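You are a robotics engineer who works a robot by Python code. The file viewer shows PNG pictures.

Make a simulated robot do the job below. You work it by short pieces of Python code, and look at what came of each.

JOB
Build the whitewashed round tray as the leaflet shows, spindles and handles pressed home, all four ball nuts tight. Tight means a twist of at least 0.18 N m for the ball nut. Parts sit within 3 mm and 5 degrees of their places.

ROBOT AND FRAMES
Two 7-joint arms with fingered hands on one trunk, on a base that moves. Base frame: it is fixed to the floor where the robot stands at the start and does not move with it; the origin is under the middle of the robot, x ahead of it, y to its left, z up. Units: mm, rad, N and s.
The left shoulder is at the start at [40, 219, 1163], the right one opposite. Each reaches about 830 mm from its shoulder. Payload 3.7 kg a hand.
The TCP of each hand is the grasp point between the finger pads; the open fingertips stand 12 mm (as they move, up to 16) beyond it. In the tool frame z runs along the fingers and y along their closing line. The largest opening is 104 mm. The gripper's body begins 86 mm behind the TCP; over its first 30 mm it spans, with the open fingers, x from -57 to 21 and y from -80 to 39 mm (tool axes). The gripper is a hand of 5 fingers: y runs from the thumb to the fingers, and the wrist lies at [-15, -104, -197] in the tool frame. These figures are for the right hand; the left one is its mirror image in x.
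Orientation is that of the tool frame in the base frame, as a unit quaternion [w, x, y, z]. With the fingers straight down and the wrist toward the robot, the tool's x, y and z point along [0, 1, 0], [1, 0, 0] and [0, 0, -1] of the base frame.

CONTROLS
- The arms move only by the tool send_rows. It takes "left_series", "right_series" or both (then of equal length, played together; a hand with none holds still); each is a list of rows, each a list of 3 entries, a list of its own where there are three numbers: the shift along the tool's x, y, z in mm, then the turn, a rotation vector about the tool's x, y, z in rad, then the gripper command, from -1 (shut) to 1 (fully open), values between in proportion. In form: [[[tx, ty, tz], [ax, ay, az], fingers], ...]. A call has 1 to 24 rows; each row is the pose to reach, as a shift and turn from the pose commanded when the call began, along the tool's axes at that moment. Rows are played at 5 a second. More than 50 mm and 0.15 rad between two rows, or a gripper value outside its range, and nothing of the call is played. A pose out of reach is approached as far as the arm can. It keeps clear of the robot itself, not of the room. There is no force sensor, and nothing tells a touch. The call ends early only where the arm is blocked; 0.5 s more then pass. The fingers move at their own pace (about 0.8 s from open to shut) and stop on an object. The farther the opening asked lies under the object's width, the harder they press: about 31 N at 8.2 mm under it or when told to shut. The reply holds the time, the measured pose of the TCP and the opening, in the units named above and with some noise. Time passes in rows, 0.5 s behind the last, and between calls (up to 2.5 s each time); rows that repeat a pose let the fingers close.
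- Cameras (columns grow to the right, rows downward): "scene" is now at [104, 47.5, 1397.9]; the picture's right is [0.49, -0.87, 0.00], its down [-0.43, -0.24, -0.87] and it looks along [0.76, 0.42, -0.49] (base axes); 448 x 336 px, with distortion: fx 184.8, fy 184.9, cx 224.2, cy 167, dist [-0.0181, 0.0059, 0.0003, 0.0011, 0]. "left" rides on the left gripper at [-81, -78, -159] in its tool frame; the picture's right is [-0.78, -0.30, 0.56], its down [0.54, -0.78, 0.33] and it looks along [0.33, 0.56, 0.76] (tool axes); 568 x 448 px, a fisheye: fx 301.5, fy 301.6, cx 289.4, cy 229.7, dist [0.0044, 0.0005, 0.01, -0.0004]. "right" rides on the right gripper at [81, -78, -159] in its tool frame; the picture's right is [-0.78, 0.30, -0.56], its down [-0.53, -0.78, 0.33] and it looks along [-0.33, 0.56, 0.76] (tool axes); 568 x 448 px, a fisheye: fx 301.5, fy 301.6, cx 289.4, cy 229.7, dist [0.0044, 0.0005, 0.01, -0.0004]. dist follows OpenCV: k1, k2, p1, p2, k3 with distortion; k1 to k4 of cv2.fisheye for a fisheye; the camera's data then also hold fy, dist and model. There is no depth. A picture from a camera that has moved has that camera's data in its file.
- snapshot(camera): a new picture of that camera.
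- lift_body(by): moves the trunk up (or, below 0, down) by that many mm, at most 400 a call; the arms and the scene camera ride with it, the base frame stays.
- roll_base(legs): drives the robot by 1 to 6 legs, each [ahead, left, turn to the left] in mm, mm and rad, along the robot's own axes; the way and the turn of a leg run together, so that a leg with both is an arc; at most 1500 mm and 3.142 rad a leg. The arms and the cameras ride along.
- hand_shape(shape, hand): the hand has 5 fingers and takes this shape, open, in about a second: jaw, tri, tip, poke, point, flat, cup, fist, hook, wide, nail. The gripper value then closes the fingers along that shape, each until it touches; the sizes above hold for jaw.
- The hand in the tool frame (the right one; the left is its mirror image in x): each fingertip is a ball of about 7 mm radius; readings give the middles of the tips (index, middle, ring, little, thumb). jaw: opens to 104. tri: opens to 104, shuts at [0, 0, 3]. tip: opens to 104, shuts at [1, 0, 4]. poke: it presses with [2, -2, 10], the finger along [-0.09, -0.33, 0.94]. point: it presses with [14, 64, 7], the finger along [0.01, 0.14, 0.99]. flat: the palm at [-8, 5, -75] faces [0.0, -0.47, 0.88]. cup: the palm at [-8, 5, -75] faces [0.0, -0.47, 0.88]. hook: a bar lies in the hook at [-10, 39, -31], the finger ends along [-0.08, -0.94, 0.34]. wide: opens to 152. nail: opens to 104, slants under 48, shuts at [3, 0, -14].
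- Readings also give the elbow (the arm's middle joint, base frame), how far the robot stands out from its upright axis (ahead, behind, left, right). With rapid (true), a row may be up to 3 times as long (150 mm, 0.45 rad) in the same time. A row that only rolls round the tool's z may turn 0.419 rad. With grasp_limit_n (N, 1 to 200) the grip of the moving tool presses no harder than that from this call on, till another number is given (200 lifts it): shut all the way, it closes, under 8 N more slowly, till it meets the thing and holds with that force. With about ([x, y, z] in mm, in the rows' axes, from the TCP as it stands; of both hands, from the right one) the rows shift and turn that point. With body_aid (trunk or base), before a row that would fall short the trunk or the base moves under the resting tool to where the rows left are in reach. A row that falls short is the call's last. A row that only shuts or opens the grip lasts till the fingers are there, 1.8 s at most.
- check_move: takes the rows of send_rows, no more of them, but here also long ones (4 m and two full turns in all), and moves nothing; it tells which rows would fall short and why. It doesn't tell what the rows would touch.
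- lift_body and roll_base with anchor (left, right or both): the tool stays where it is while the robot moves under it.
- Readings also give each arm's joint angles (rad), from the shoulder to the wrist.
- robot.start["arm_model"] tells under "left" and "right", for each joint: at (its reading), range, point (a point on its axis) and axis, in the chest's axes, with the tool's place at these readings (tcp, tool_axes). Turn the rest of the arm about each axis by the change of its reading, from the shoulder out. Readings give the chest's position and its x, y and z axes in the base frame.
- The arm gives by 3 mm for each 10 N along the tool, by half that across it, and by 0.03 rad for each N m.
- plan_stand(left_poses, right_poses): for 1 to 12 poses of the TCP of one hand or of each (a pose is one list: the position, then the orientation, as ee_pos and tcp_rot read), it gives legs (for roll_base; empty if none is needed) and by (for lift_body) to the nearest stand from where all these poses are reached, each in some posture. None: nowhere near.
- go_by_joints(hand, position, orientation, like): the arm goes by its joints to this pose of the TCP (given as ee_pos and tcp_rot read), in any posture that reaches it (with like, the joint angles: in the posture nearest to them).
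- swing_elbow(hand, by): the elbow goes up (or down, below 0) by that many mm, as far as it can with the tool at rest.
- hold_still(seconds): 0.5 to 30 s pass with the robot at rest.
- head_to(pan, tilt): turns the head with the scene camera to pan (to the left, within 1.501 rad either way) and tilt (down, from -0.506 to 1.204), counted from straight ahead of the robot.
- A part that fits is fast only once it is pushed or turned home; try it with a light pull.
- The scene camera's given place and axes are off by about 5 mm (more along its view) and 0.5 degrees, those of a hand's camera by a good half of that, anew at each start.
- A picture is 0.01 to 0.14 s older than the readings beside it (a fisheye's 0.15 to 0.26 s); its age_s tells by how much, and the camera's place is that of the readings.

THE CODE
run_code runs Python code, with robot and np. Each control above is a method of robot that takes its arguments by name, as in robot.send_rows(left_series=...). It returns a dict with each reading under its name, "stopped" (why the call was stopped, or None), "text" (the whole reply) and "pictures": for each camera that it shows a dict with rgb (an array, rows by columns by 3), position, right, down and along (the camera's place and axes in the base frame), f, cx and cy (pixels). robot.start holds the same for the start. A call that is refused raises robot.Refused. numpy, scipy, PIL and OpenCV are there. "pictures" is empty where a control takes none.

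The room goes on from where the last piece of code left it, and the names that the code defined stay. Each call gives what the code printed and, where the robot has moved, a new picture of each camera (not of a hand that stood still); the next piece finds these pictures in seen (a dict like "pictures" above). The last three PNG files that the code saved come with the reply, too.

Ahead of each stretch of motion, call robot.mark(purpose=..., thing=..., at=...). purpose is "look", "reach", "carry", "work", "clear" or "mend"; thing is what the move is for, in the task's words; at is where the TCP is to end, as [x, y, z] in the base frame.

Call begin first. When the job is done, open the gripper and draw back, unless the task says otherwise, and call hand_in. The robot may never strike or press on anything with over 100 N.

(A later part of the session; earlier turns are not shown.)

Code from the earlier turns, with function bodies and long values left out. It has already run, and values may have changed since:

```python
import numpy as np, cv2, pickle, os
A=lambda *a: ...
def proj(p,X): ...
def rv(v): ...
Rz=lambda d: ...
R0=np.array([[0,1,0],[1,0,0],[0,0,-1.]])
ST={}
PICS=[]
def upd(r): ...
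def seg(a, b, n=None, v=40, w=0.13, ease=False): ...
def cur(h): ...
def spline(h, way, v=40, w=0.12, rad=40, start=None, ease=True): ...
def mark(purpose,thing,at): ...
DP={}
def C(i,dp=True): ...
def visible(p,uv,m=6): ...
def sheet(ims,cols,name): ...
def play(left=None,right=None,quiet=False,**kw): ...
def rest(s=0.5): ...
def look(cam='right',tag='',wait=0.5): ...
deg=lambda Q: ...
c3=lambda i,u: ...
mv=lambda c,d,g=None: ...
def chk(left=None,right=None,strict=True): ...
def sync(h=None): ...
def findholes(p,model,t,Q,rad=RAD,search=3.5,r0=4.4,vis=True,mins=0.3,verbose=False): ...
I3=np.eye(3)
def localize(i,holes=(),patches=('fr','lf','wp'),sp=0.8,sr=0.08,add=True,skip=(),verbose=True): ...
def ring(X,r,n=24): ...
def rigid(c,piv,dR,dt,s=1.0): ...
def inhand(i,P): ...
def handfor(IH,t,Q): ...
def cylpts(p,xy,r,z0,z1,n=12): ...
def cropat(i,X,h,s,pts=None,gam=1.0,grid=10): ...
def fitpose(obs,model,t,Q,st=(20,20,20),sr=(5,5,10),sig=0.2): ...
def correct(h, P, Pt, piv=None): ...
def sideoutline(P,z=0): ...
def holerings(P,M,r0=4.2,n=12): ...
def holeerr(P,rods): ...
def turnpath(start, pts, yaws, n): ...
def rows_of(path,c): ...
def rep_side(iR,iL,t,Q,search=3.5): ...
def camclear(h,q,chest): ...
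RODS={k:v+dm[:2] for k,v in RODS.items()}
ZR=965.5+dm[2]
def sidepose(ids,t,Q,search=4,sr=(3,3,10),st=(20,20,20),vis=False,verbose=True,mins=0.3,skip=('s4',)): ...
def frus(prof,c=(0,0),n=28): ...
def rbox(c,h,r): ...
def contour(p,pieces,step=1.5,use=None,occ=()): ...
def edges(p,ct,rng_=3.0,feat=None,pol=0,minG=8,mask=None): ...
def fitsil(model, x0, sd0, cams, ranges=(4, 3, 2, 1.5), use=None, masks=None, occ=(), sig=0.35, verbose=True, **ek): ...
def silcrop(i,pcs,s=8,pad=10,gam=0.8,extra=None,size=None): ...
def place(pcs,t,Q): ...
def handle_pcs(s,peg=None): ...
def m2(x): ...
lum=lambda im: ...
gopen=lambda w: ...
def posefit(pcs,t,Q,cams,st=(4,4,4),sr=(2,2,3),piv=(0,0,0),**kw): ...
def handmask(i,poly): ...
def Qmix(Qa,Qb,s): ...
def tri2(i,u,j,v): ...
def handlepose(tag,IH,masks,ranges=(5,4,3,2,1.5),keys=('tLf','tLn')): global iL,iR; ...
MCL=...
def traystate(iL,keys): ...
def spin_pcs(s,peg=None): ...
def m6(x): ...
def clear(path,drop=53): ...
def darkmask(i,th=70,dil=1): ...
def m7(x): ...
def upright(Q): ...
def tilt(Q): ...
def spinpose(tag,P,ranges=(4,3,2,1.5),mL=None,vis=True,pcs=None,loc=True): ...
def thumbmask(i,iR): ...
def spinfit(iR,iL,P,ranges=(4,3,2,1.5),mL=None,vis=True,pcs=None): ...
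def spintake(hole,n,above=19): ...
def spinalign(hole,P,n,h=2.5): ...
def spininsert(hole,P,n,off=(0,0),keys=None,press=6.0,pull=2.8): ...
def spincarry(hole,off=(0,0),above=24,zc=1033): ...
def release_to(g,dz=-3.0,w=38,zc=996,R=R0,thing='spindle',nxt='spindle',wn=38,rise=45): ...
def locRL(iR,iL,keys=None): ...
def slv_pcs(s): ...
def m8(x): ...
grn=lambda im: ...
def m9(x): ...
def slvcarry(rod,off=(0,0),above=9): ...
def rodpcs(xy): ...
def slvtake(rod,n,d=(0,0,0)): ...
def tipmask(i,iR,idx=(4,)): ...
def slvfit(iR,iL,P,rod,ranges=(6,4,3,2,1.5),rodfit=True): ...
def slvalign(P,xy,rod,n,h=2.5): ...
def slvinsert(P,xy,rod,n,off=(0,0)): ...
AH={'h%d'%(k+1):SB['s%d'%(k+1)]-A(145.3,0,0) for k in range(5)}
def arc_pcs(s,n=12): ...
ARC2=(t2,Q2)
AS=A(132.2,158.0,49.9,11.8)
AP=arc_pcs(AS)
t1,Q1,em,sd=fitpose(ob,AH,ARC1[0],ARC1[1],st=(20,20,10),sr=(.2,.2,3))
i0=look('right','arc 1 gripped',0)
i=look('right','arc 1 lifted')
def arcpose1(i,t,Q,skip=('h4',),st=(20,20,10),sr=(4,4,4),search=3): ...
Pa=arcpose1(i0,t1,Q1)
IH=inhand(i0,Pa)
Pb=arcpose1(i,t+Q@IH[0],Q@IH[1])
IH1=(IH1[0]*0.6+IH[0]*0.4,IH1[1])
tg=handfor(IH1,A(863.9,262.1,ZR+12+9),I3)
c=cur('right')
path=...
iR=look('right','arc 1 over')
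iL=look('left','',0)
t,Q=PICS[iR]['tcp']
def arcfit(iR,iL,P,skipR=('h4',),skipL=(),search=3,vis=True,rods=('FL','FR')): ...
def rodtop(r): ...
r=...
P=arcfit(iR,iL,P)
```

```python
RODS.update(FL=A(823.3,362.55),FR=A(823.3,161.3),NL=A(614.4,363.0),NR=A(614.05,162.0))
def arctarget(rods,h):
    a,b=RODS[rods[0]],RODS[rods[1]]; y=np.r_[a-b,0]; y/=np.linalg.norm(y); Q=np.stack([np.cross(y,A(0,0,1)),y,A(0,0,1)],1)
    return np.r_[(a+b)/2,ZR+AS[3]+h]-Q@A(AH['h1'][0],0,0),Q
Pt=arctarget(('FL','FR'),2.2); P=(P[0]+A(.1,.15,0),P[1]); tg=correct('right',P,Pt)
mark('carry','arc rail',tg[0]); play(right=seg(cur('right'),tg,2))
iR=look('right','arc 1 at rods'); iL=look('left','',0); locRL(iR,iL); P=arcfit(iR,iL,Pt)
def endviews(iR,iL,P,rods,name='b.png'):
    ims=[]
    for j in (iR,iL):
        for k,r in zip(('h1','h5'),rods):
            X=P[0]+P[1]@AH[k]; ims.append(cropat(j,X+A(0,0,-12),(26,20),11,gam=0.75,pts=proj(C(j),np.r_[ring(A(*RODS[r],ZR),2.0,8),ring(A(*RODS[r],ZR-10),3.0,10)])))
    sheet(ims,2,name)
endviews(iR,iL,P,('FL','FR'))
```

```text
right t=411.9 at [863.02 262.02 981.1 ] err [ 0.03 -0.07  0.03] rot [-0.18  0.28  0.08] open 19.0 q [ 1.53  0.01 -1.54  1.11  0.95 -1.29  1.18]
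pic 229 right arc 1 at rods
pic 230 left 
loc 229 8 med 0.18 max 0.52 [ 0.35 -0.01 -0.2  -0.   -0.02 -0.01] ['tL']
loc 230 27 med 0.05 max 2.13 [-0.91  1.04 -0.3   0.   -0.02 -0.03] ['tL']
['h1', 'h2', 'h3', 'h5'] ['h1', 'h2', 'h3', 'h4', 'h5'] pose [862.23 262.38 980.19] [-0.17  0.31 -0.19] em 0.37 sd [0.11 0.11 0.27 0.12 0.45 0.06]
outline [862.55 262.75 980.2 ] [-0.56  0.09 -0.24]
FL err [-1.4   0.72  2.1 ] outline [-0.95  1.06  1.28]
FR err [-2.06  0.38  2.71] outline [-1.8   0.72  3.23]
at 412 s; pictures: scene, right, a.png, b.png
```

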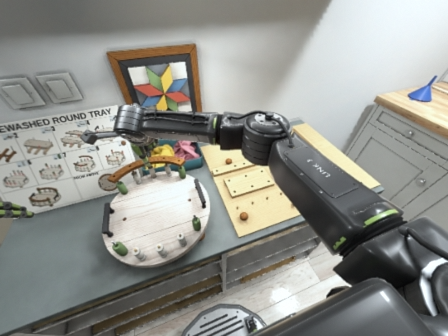

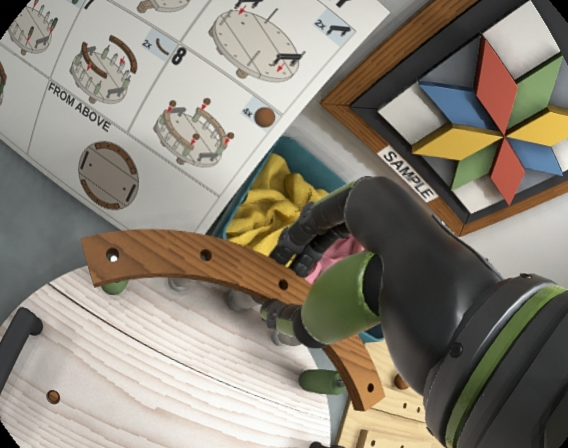

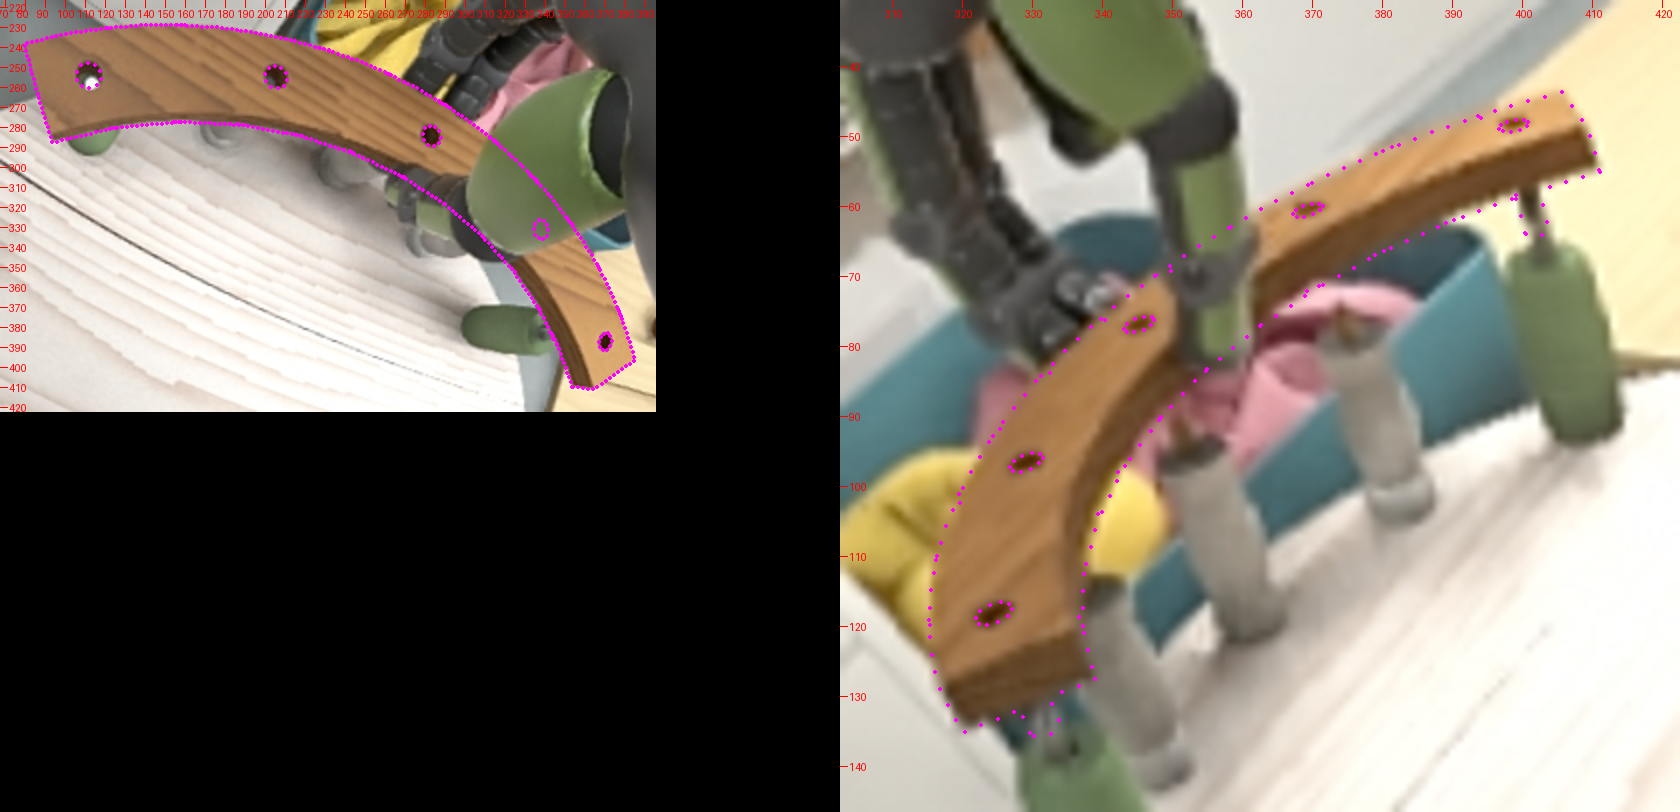

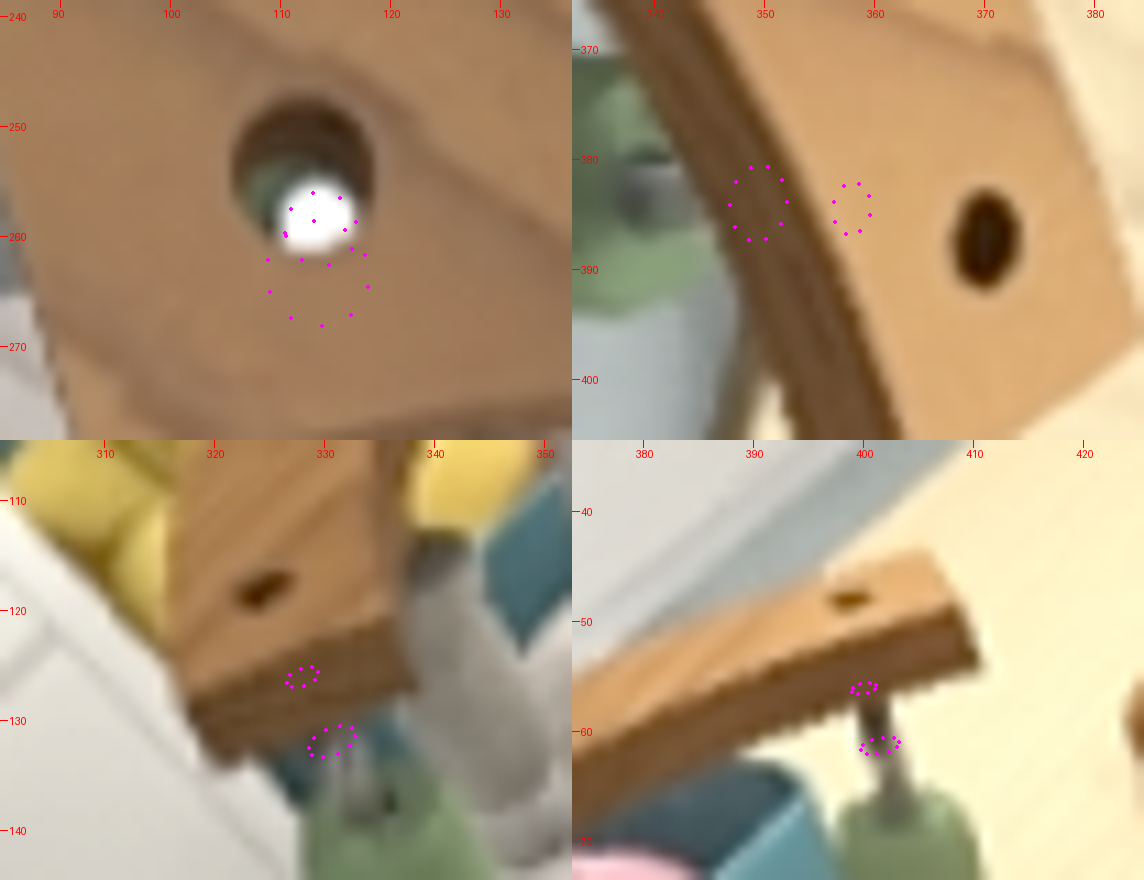

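```python
Pt=arctarget(('FL','FR'),1.2); P=(P[0]+A(.25,.1,0),rv(np.radians(A(-.15,-.1,0)))@P[1]); tg=correct('right',P,Pt)
mark('carry','arc rail',tg[0]); play(right=[tg])
iR=look('right','arc 1 at rods'); iL=look('left','',0); locRL(iR,iL); P=arcfit(iR,iL,Pt)
endviews(iR,iL,P,('FL','FR'))
```

```text
right t=413.1 at [863.81 261.29 980.8 ] err [-0.59 -0.25  0.72] rot [-0.21  0.27 -0.11] open 19.0 q [ 1.53  0.01 -1.54  1.11  0.95 -1.28  1.18]
pic 231 right arc 1 at rods
pic 232 left 
loc 231 8 med 0.20 max 0.41 [ 0.33  0.26  0.41  0.01 -0.04  0.01] ['tL']
loc 232 27 med 0.05 max 2.09 [-0.95  0.98 -0.29  0.01 -0.02 -0.03] ['tL']
['h1', 'h2', 'h3', 'h5'] ['h1', 'h2', 'h3', 'h4', 'h5'] pose [863.13 261.93 980.17] [ 1.08 -0.58  1.21] em 0.59 sd [0.13 0.14 0.3  0.11 0.45 0.06]
outline [863.47 261.98 980.14] [ 0.87 -0.75  1.11]
FL err [-2.78 -0.49  3.63] outline [-2.24 -0.41  3.1 ]
FR err [ 1.49 -0.76 -0.14] outline [ 1.7  -0.7   0.08]
at 414 s; pictures: scene, a.png, b.png
```

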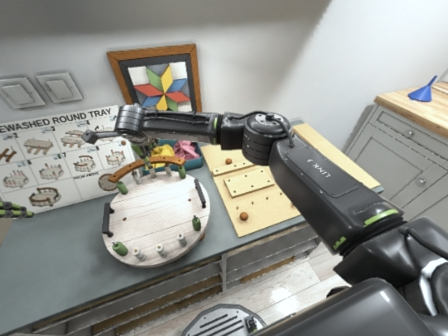

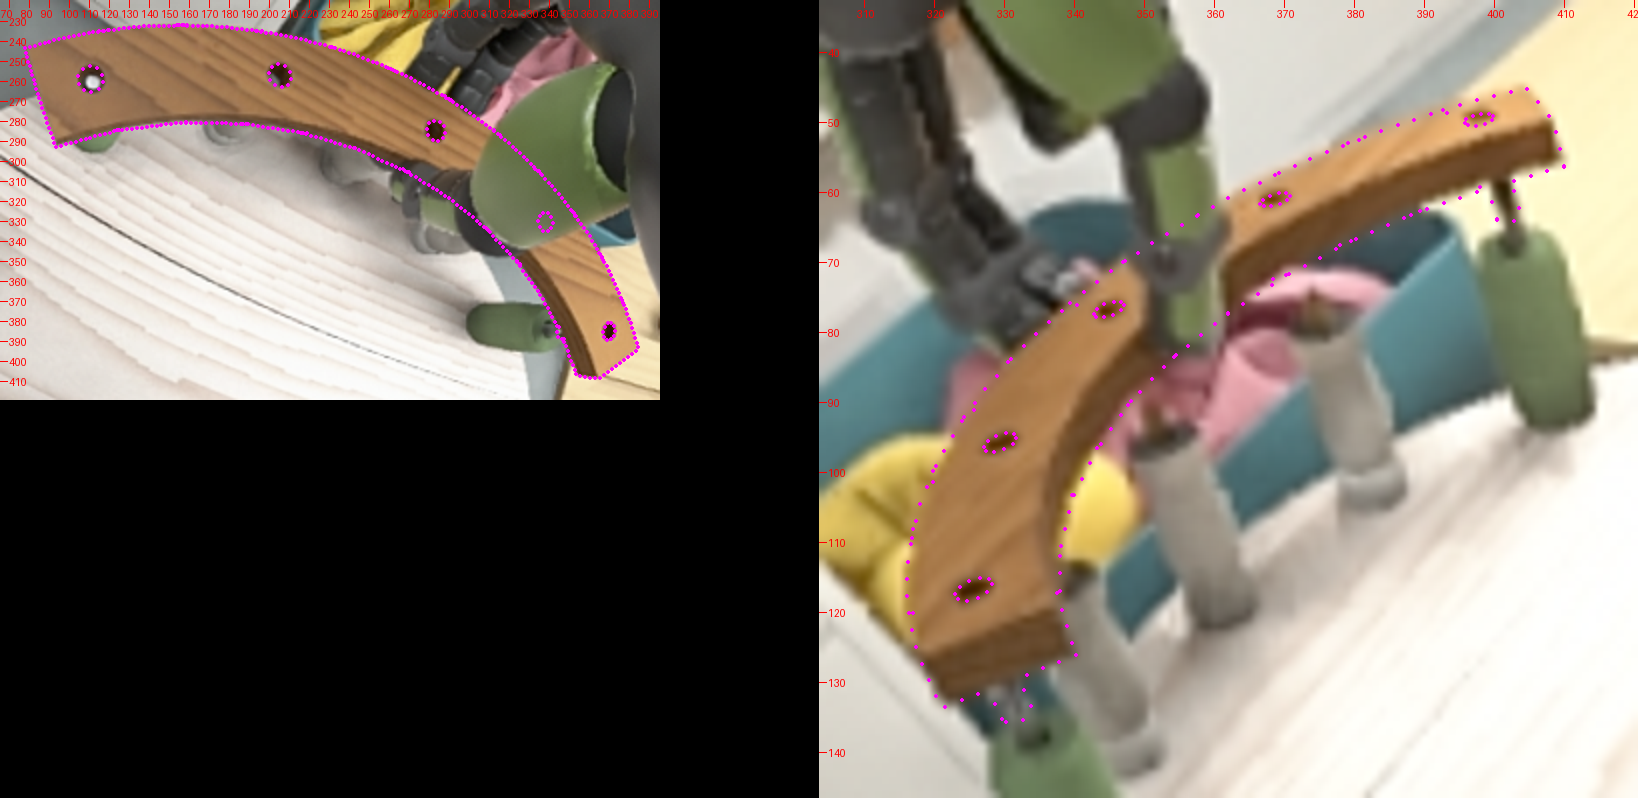

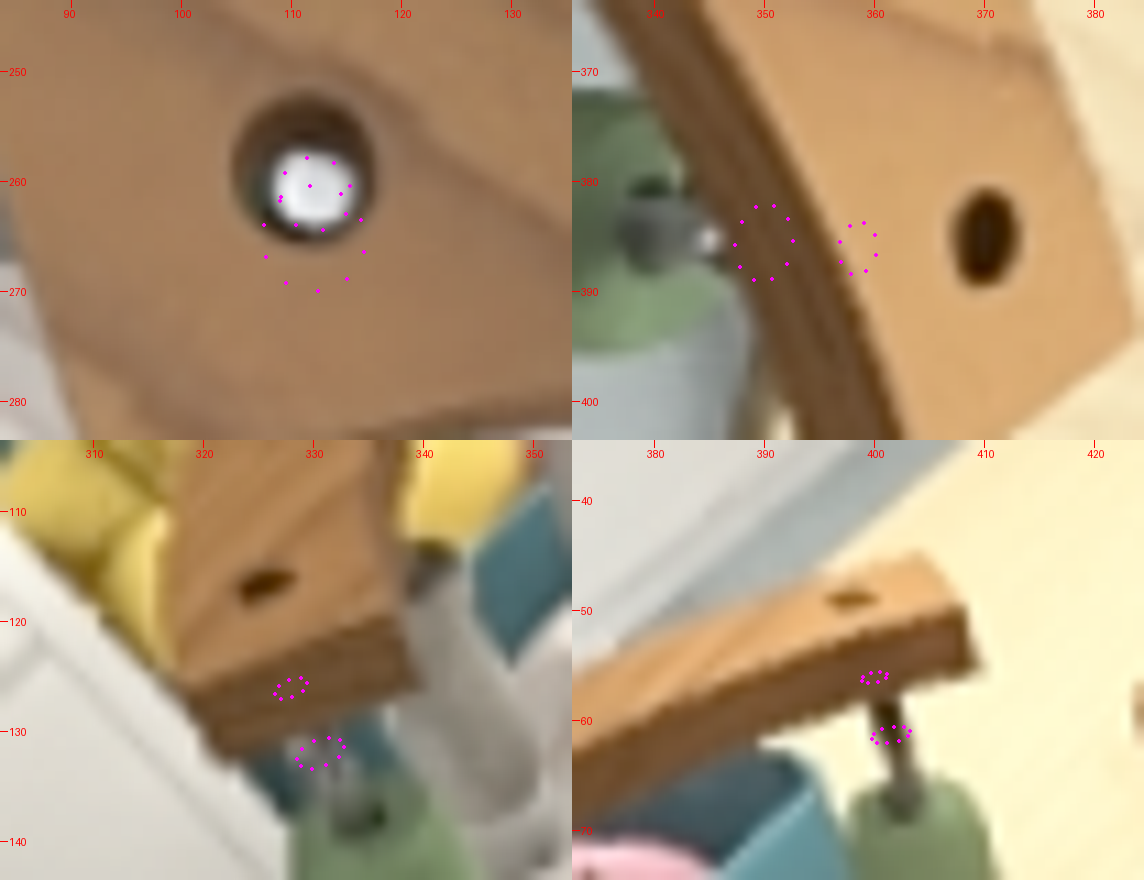

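```python
print(PICS[229]['tips'][[0,1,4]],PICS[231]['tips'][[0,1,4]])
Pt=arctarget(('FL','FR'),1.6); P=(P[0]+A(.2,0,0),rv(np.radians(A(-.1,-.1,-.05)))@P[1]); tg=correct('right',P,Pt)
mark('carry','arc rail',tg[0]); play(right=[tg])
iR=look('right','arc 1 at rods'); iL=look('left','',0); locRL(iR,iL); P=arcfit(iR,iL,Pt); print(PICS[iR]['tips'][[0,1,4]])
endviews(iR,iL,P,('FL','FR'))
```

```text
[[  8.4  16.3   4.1]
 [ -9.   15.8   3.8]
 [ -0.6 -19.    2.8]] [[  8.9  15.    4.3]
 [ -9.5  16.    3. ]
 [ -1.7 -19.6   2.8]]
right t=414.2 at [865.34 262.2  980.1 ] err [0.37 0.69 0.58] rot [-0.04  0.16  0.07] open 19.4 q [ 1.53 -0.01 -1.54  1.09  0.95 -1.3   1.18]
pic 233 right arc 1 at rods
pic 234 left 
loc 233 8 med 0.18 max 0.69 [ 0.15  0.72 -0.23  0.02 -0.   -0.06] ['tL']
loc 234 27 med 0.05 max 2.11 [-0.88  1.02 -0.29  0.01 -0.03 -0.02] ['tL']
['h1', 'h2', 'h3', 'h5'] ['h1', 'h2', 'h3', 'h4', 'h5'] pose [864.01 261.38 978.98] [ 0.53 -0.08  0.76] em 0.55 sd [0.11 0.1  0.27 0.11 0.47 0.09]
outline [864.3 261.5 979.1] [ 0.34 -0.35  0.7 ]
FL err [-1.21 -0.81  1.85] outline [-0.76 -0.69  1.43]
FR err [ 1.47 -1.13 -0.02] outline [ 1.71 -1.02  0.25]
[[  8.9  15.    4.3]
 [ -9.5  16.    3. ]
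 [ -1.7 -19.6   2.8]]
at 415 s; pictures: scene, a.png, b.png
```

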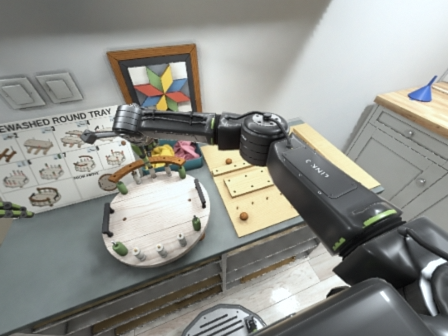

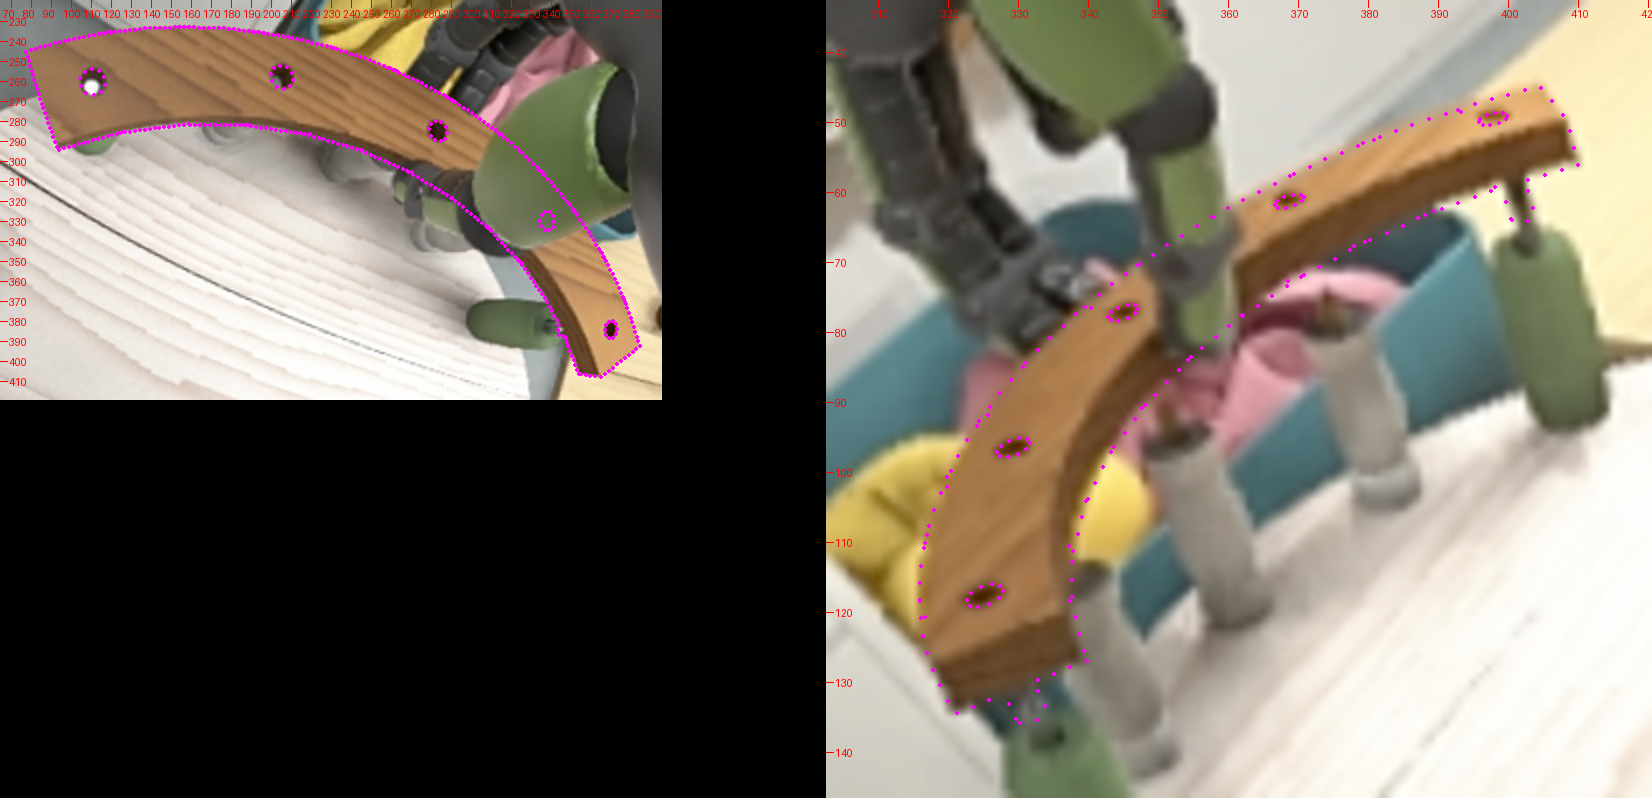

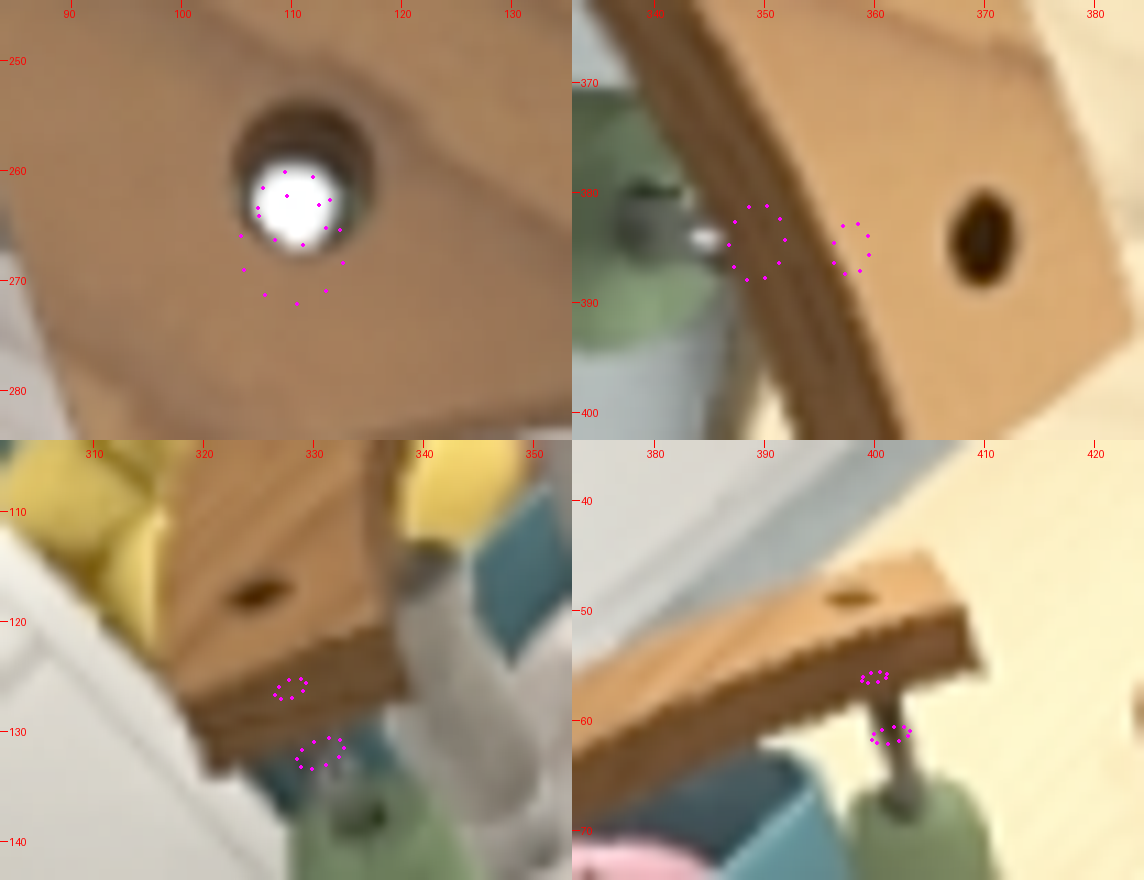

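```python
c=cur('right'); dR=rv(np.radians(A(-0.3,0.1,-0.55)))
tg=rigid(c,P[0]+A(-40.6,0,-12),dR,A(0.25,0.85,0))
mark('carry','arc rail',tg[0]+A(0,0,-5)); play(right=[tg,mv(tg,(0,0,-2.5)),mv(tg,(0,0,-5))])
iR=look('right','arc 1 on rods'); iL=look('left','',0); locRL(iR,iL); P=arcfit(iR,iL,arctarget(('FL','FR'),-3.5)); print(PICS[iR]['tips'][[0,1,4]])
endviews(iR,iL,P,('FL','FR'))
```

```text
right t=415.6 at [864.5  262.53 974.3 ] err [-0.74  0.5  -0.14] rot [0.1  0.1  0.05] open 19.4 q [ 1.52 -0.01 -1.54  1.08  0.94 -1.3   1.18]
pic 235 right arc 1 on rods
pic 236 left 
loc 235 8 med 0.23 max 0.58 [-0.45  0.56 -0.13  0.04  0.01 -0.03] ['tL']
loc 236 27 med 0.05 max 2.17 [-0.91  1.   -0.31  0.01 -0.02 -0.03] ['tL']
outlier h1 6.7; ['h1', 'h2', 'h3', 'h5'] ['h1', 'h2', 'h3', 'h4', 'h5'] pose [864.58 262.09 974.4 ] [ 0.34 -0.15  0.24] em 0.48 sd [0.14 0.14 0.32 0.11 0.51 0.1 ]
outline [865.   262.06 974.23] [ 0.24 -0.12  0.23]
FL err [ 0.28  0.24 -3.11] outline [ 0.73  0.2  -3.45]
FR err [ 1.14 -0.1  -4.32] outline [ 1.52 -0.14 -4.28]
[[  8.9  15.    4.3]
 [ -9.5  16.    3. ]
 [ -1.7 -19.6   2.8]]
at 416 s; pictures: scene, right, a.png, b.png
```

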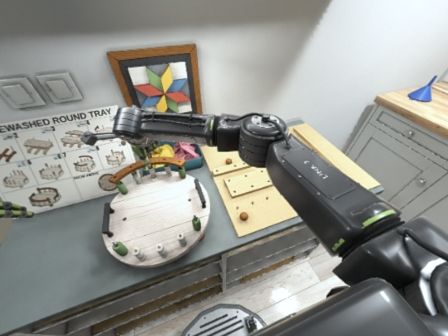

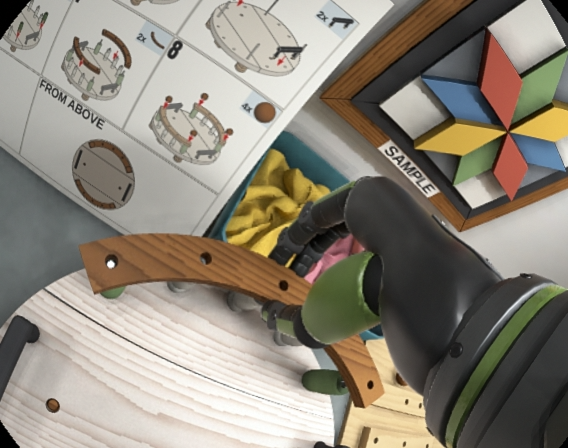

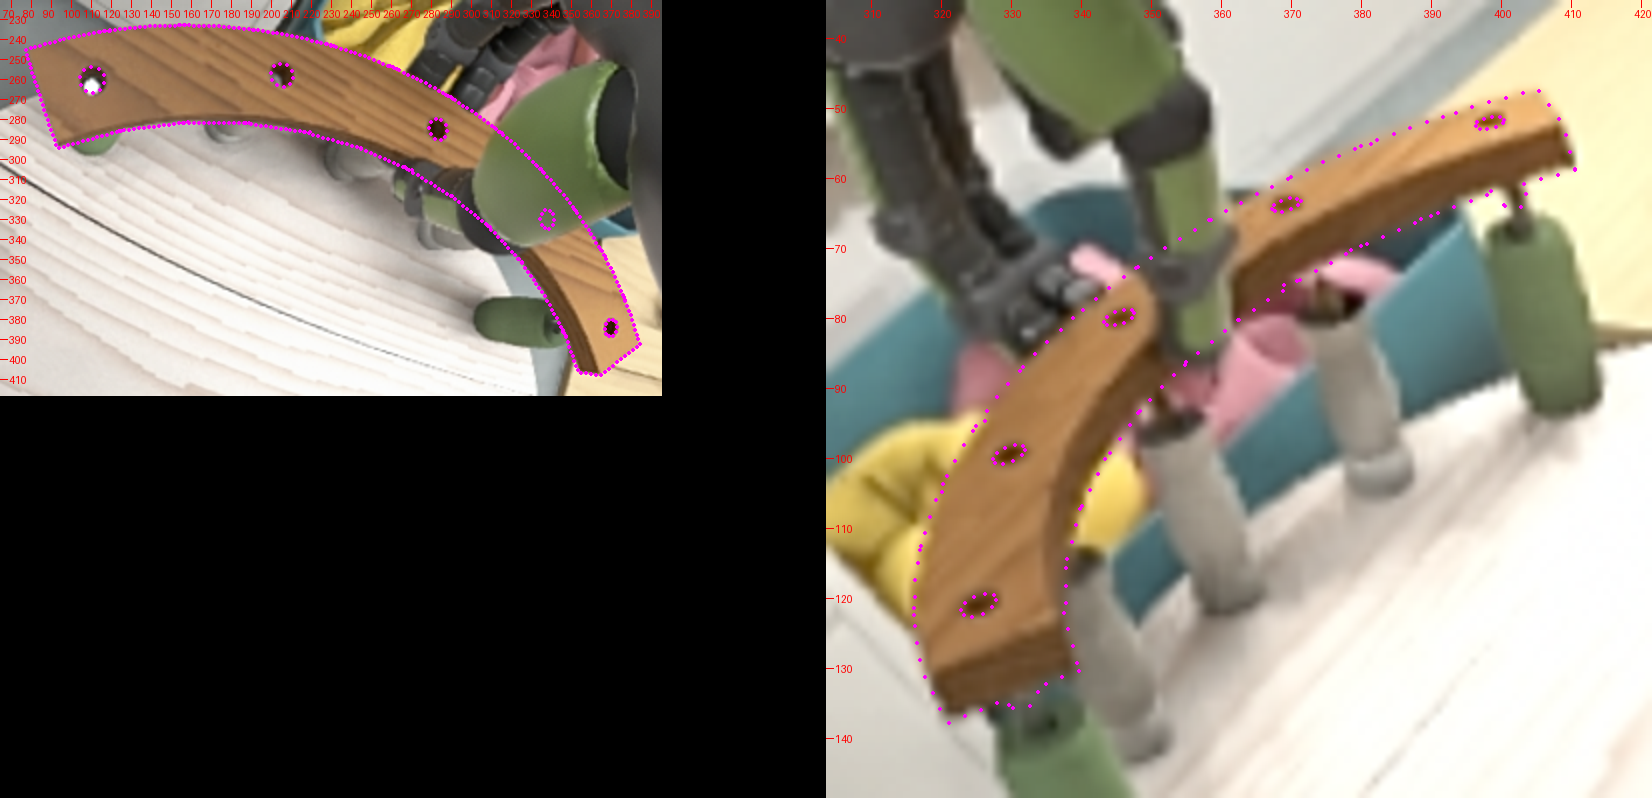

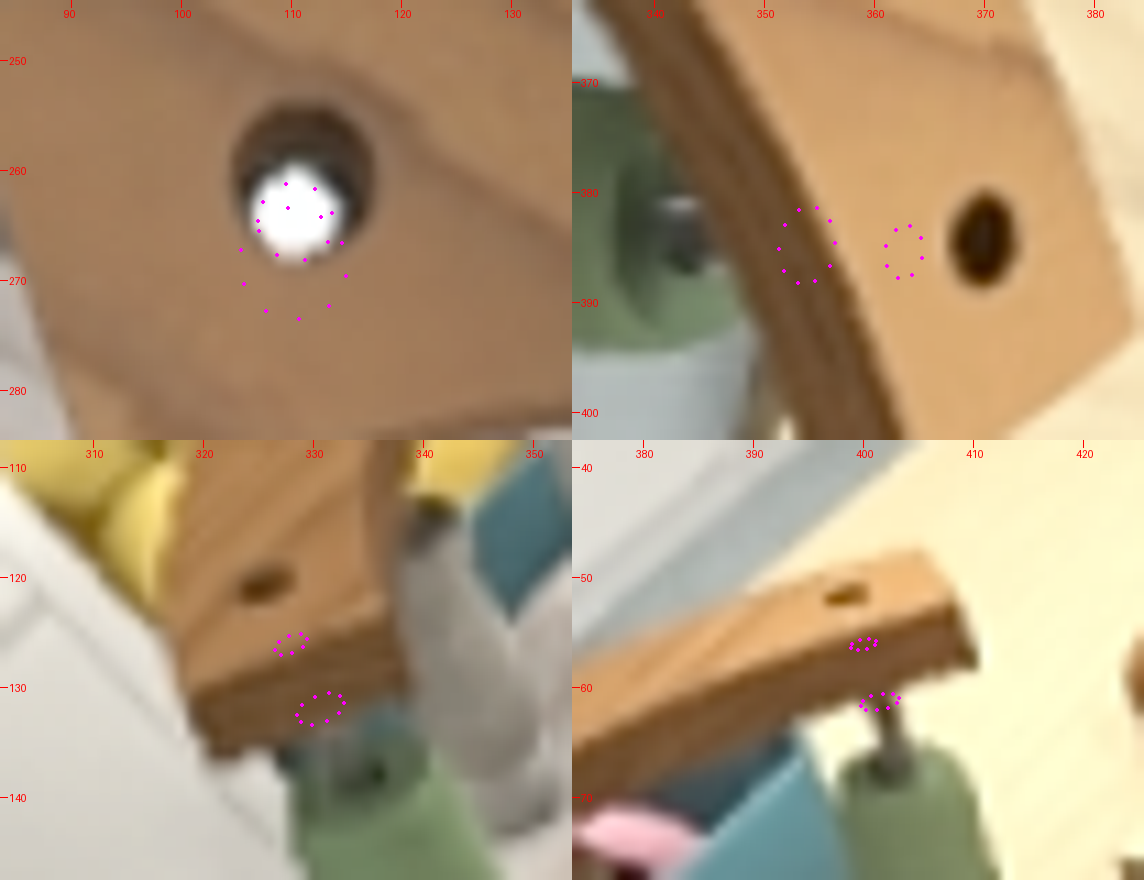

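```python
c=cur('right'); tg=rigid(c,P[0],rv(np.radians(A(-0.3,0.1,-0.15))),A(-0.45,0,-13))
mark('carry','arc rail',tg[0]); play(right=seg(c,tg,4))
iR=look('right','arc 1 on pins'); iL=look('left','',0); locRL(iR,iL); P=arcfit(iR,iL,arctarget(('FL','FR'),-16.8),skipR=('h4','h1','h5'),skipL=('h1','h5')); print(PICS[iR]['tips'][[0,1,4]])
```

```text
right t=417.3 at [865.87 261.9  961.2 ] err [ 1.08 -0.13 -0.24] rot [-0.24  0.12 -0.21] open 19.6 q [ 1.5  -0.02 -1.55  1.06  0.93 -1.29  1.19]
pic 237 right arc 1 on pins
pic 238 left 
loc 237 7 med 0.17 max 0.57 [-0.    0.63 -0.4   0.03 -0.   -0.04] ['tL']
loc 238 28 med 0.03 max 2.11 [-0.81  0.96 -0.24  0.02 -0.01 -0.03] ['tL']
['h2', 'h3'] ['h2', 'h3', 'h4'] pose [864.14 262.22 960.5 ] [-0.59  1.53 -0.51] em 0.27 sd [0.18 0.15 0.3  0.29 1.47 0.2 ]
outline [864.48 262.24 960.65] [-0.73 -0.15 -0.54]
FL err [  0.83   0.71 -17.47] outline [  1.56   0.71 -18.76]
FR err [ -0.95   0.38 -15.37] outline [ -0.34   0.38 -16.18]
[[  8.9  15.    4.3]
 [ -8.7  14.7   3.2]
 [ -1.7 -19.6   2.8]]
at 418 s; pictures: scene, right, a.png
```

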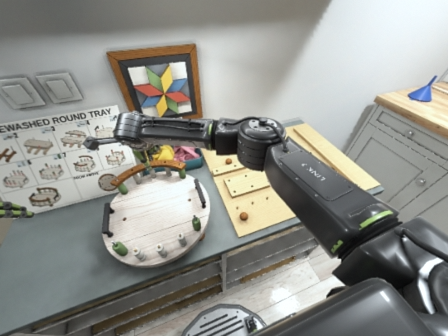

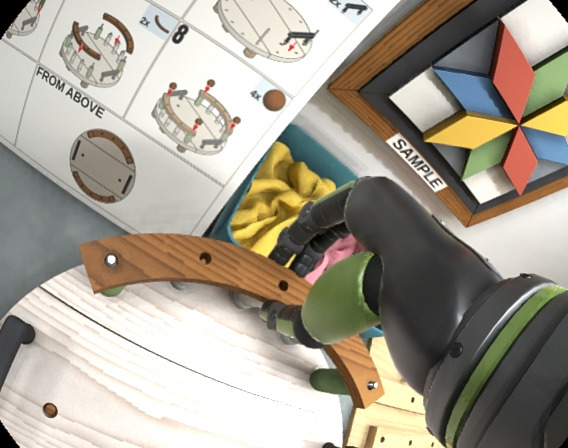

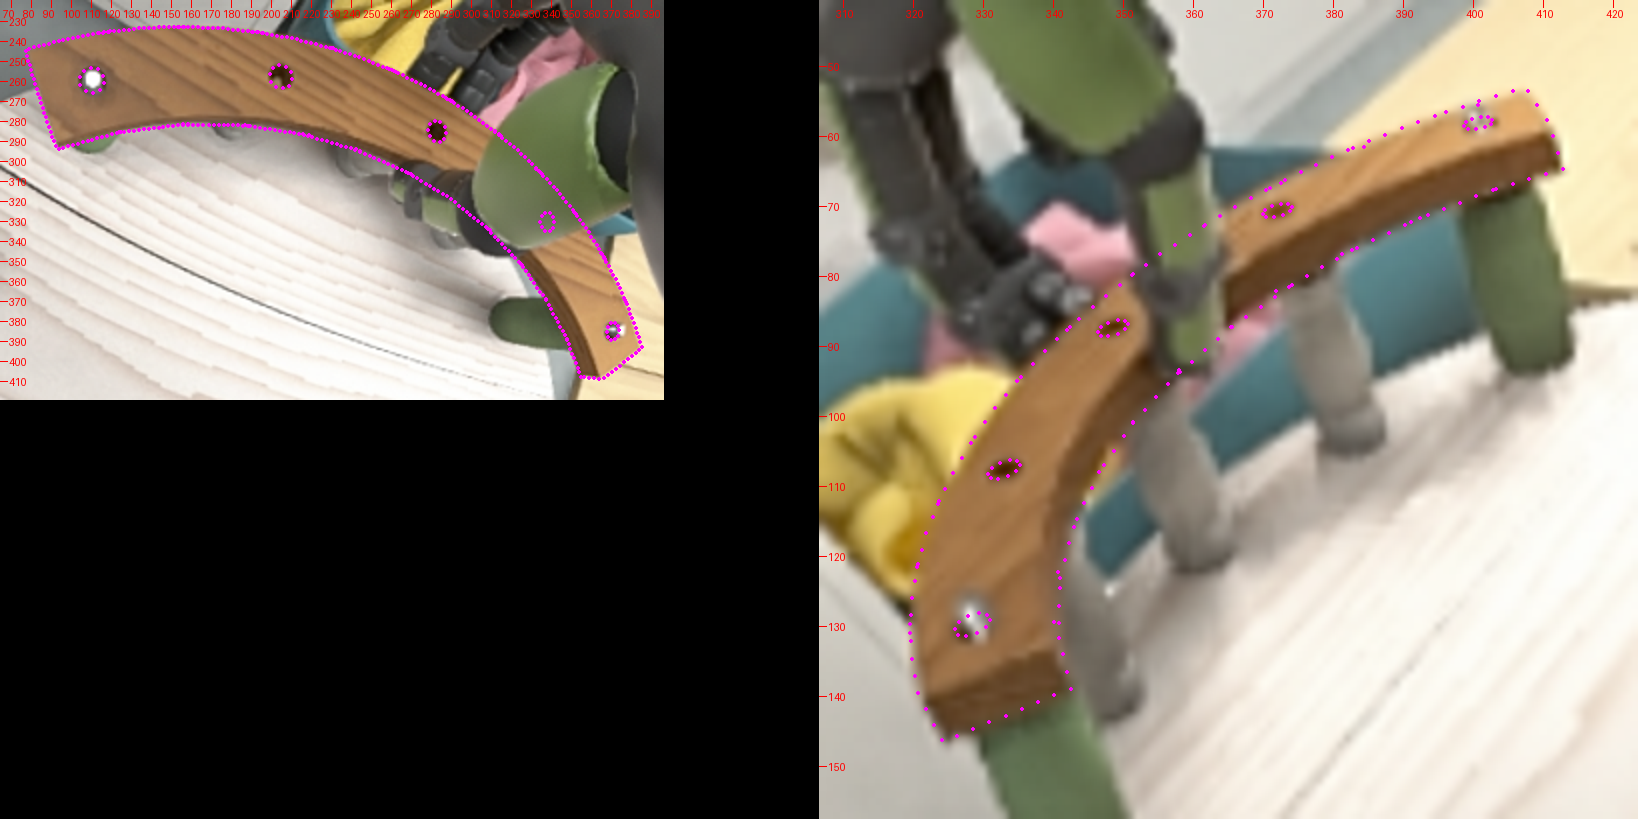

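```python
c=cur('right'); tg=rigid(c,P[0],rv(np.radians(A(0.55,0,0.3))),A(0,0,-7.5))
mark('carry','arc rail',tg[0]); play(right=seg(c,tg,3))
iR=look('right','arc 1 down'); iL=look('left','',0); locRL(iR,iL); P=arcfit(iR,iL,arctarget(('FL','FR'),-21.5),skipR=('h4','h1','h5'),skipL=('h1','h5')); print(PICS[iR]['tips'][[0,1,4]])
```

```text
right t=418.6 at [863.7  262.94 956.8 ] err [-1.09  0.92  2.86] rot [-0.34 -0.13  0.06] open 19.5 q [ 1.51 -0.02 -1.59  1.07  0.95 -1.26  1.21]
pic 239 right arc 1 down
pic 240 left 
loc 239 7 med 0.21 max 0.55 [ 0.21  0.2  -0.2   0.02 -0.01 -0.06] ['tL']
loc 240 28 med 0.05 max 2.15 [-0.94  0.87 -0.33  0.01 -0.04 -0.02] ['tL']
['h2', 'h3'] ['h2', 'h3', 'h4'] pose [863.7  262.85 956.14] [ 0.49  2.91 -0.17] em 0.41 sd [0.21 0.16 0.48 0.29 2.13 0.22]
outline [864.28 262.84 956.38] [-0.04  0.03 -0.38]
FL err [ -0.43   1.31 -18.94] outline [  1.03   1.35 -21.68]
FR err [ -1.06   0.97 -20.64] outline [ -0.29   1.   -21.55]
[[  8.9  15.    4.3]
 [ -8.7  14.7   3.2]
 [ -1.7 -19.6   2.8]]
at 419 s; pictures: scene, right, a.png
```

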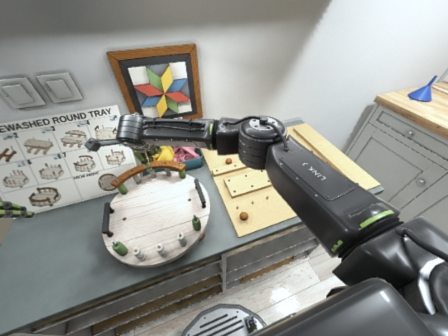

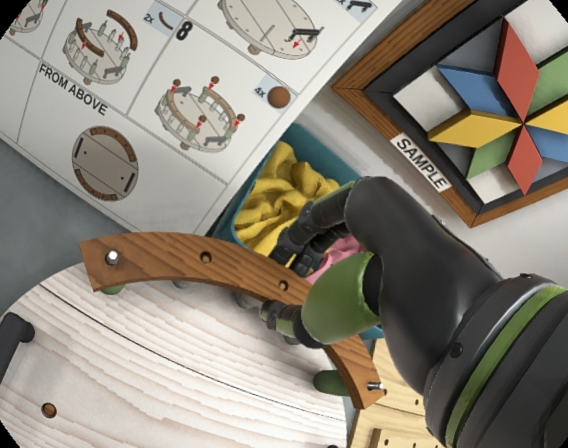

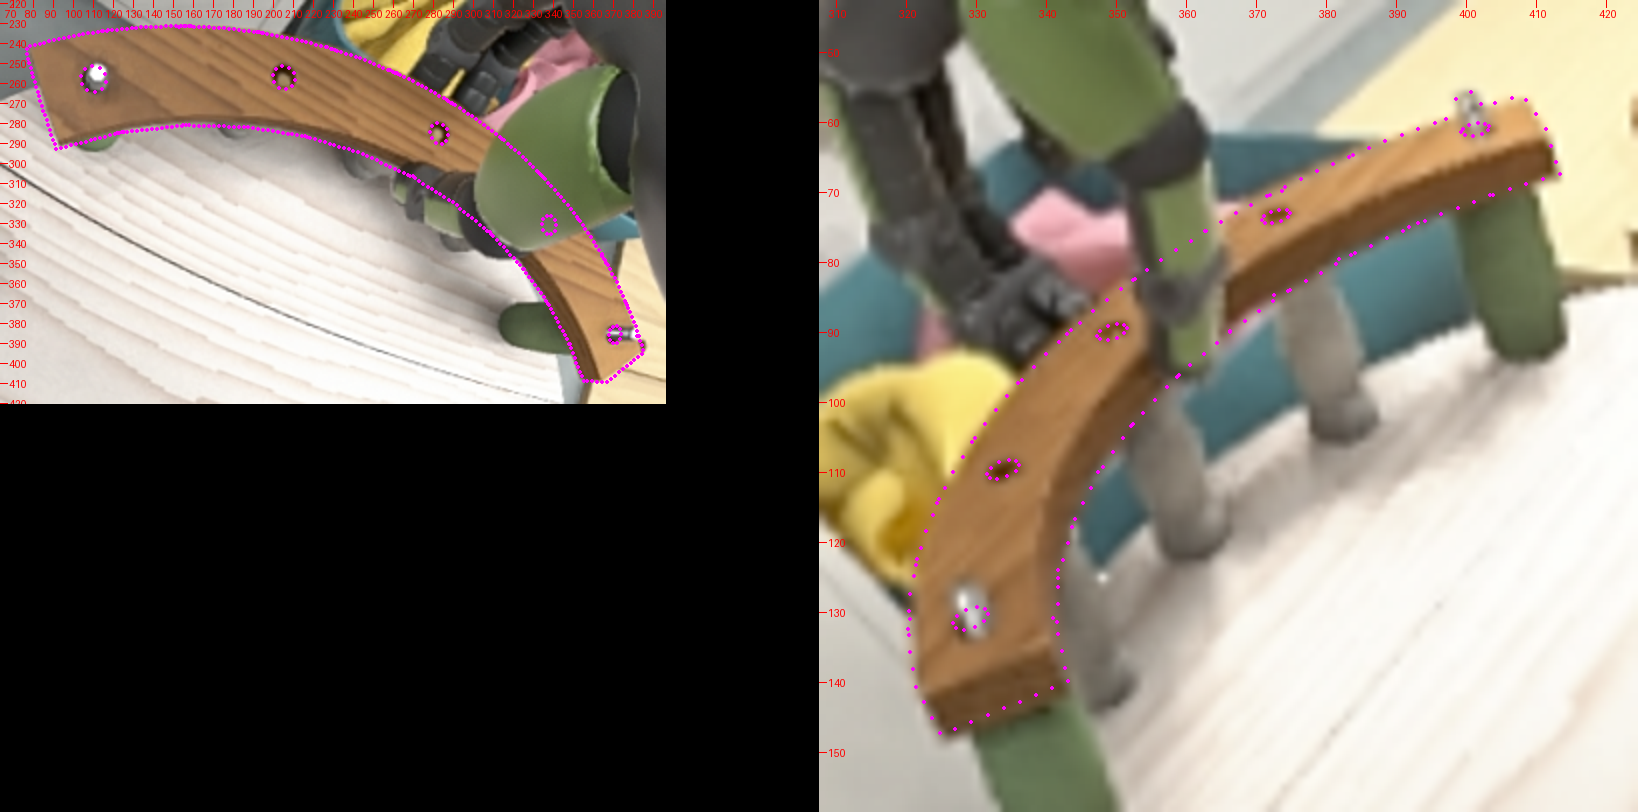

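```python
def arcgrip(Pa,phi=16.5,z=861.6):
    a=np.radians(phi); p=Pa[0]+Pa[1]@A(145.2*np.cos(a)-145.3,145.2*np.sin(a),0); p[2]=z
    return p,Rz(deg(Pa[1])[2]+phi-180)@R0
g,Qg=arcgrip(ARC2); print(g,deg(Qg@R0.T))
c=mv(cur('right'),(0,0,2.6)); mark('clear','arc rail',c[0]+A(0,0,35)); play(right=[c,(c[0],c[1],gopen(42))],quiet=True)
path=spline('right',[(c[0]+A(0,0,28),c[1]),(c[0]+A(-6,-30,45),c[1]),(A(820,40,1000),Qmix(c[1],Qg,.4)),(g+A(5,40,85),Qg,gopen(37)),(g+A(0,0,42),Qg)],v=42,rad=20)
clear(path,12); chk(right=path); mark('reach','arc rail',path[-1][0]); play(right=path)
i=look('right','over arc 2'); iL=look('left','arc 1 done',0); localize(iL,['tL'],patches=('lf','wp'),add=False)
P2=arcpose1(i,*ARC2,skip=('h1',),sr=(.2,.2,4))
sheet([silcrop(i,place(AP,*P2),size=800,pad=30),silcrop(iL,place(AP,*arctarget(('FL','FR'),-21.7)),size=800,pad=25)],2,'a.png')
```

```text
[ 761.   -350.49  861.6 ] [  0.     0.   -58.67]
FL 111 zbot 963; FR 21 zbot 989; NL 270 zbot 963; NR 226 zbot 989; handle 989.0
right t=424.9 at [ 760.91 -351.96  903.6 ] err [-0.09 -1.47 -0.  ] rot [0.23 0.02 0.03] open 38.5 q [ 1.44  1.24 -1.67  1.49  0.89 -1.21  1.46]
pic 241 right over arc 2
pic 242 left arc 1 done
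loc 242 28 med 0.04 max 2.15 [-0.2   0.85 -1.48 -0.09 -0.02 -0.01] ['tL']
['h2', 'h3', 'h4', 'h5'] [ 798.87 -334.5   860.29] [ -0.01  -0.1  104.83] em 0.34 [0.13 0.22 0.37 0.2  0.17 0.13]
at 425 s; pictures: scene, right, a.png
```

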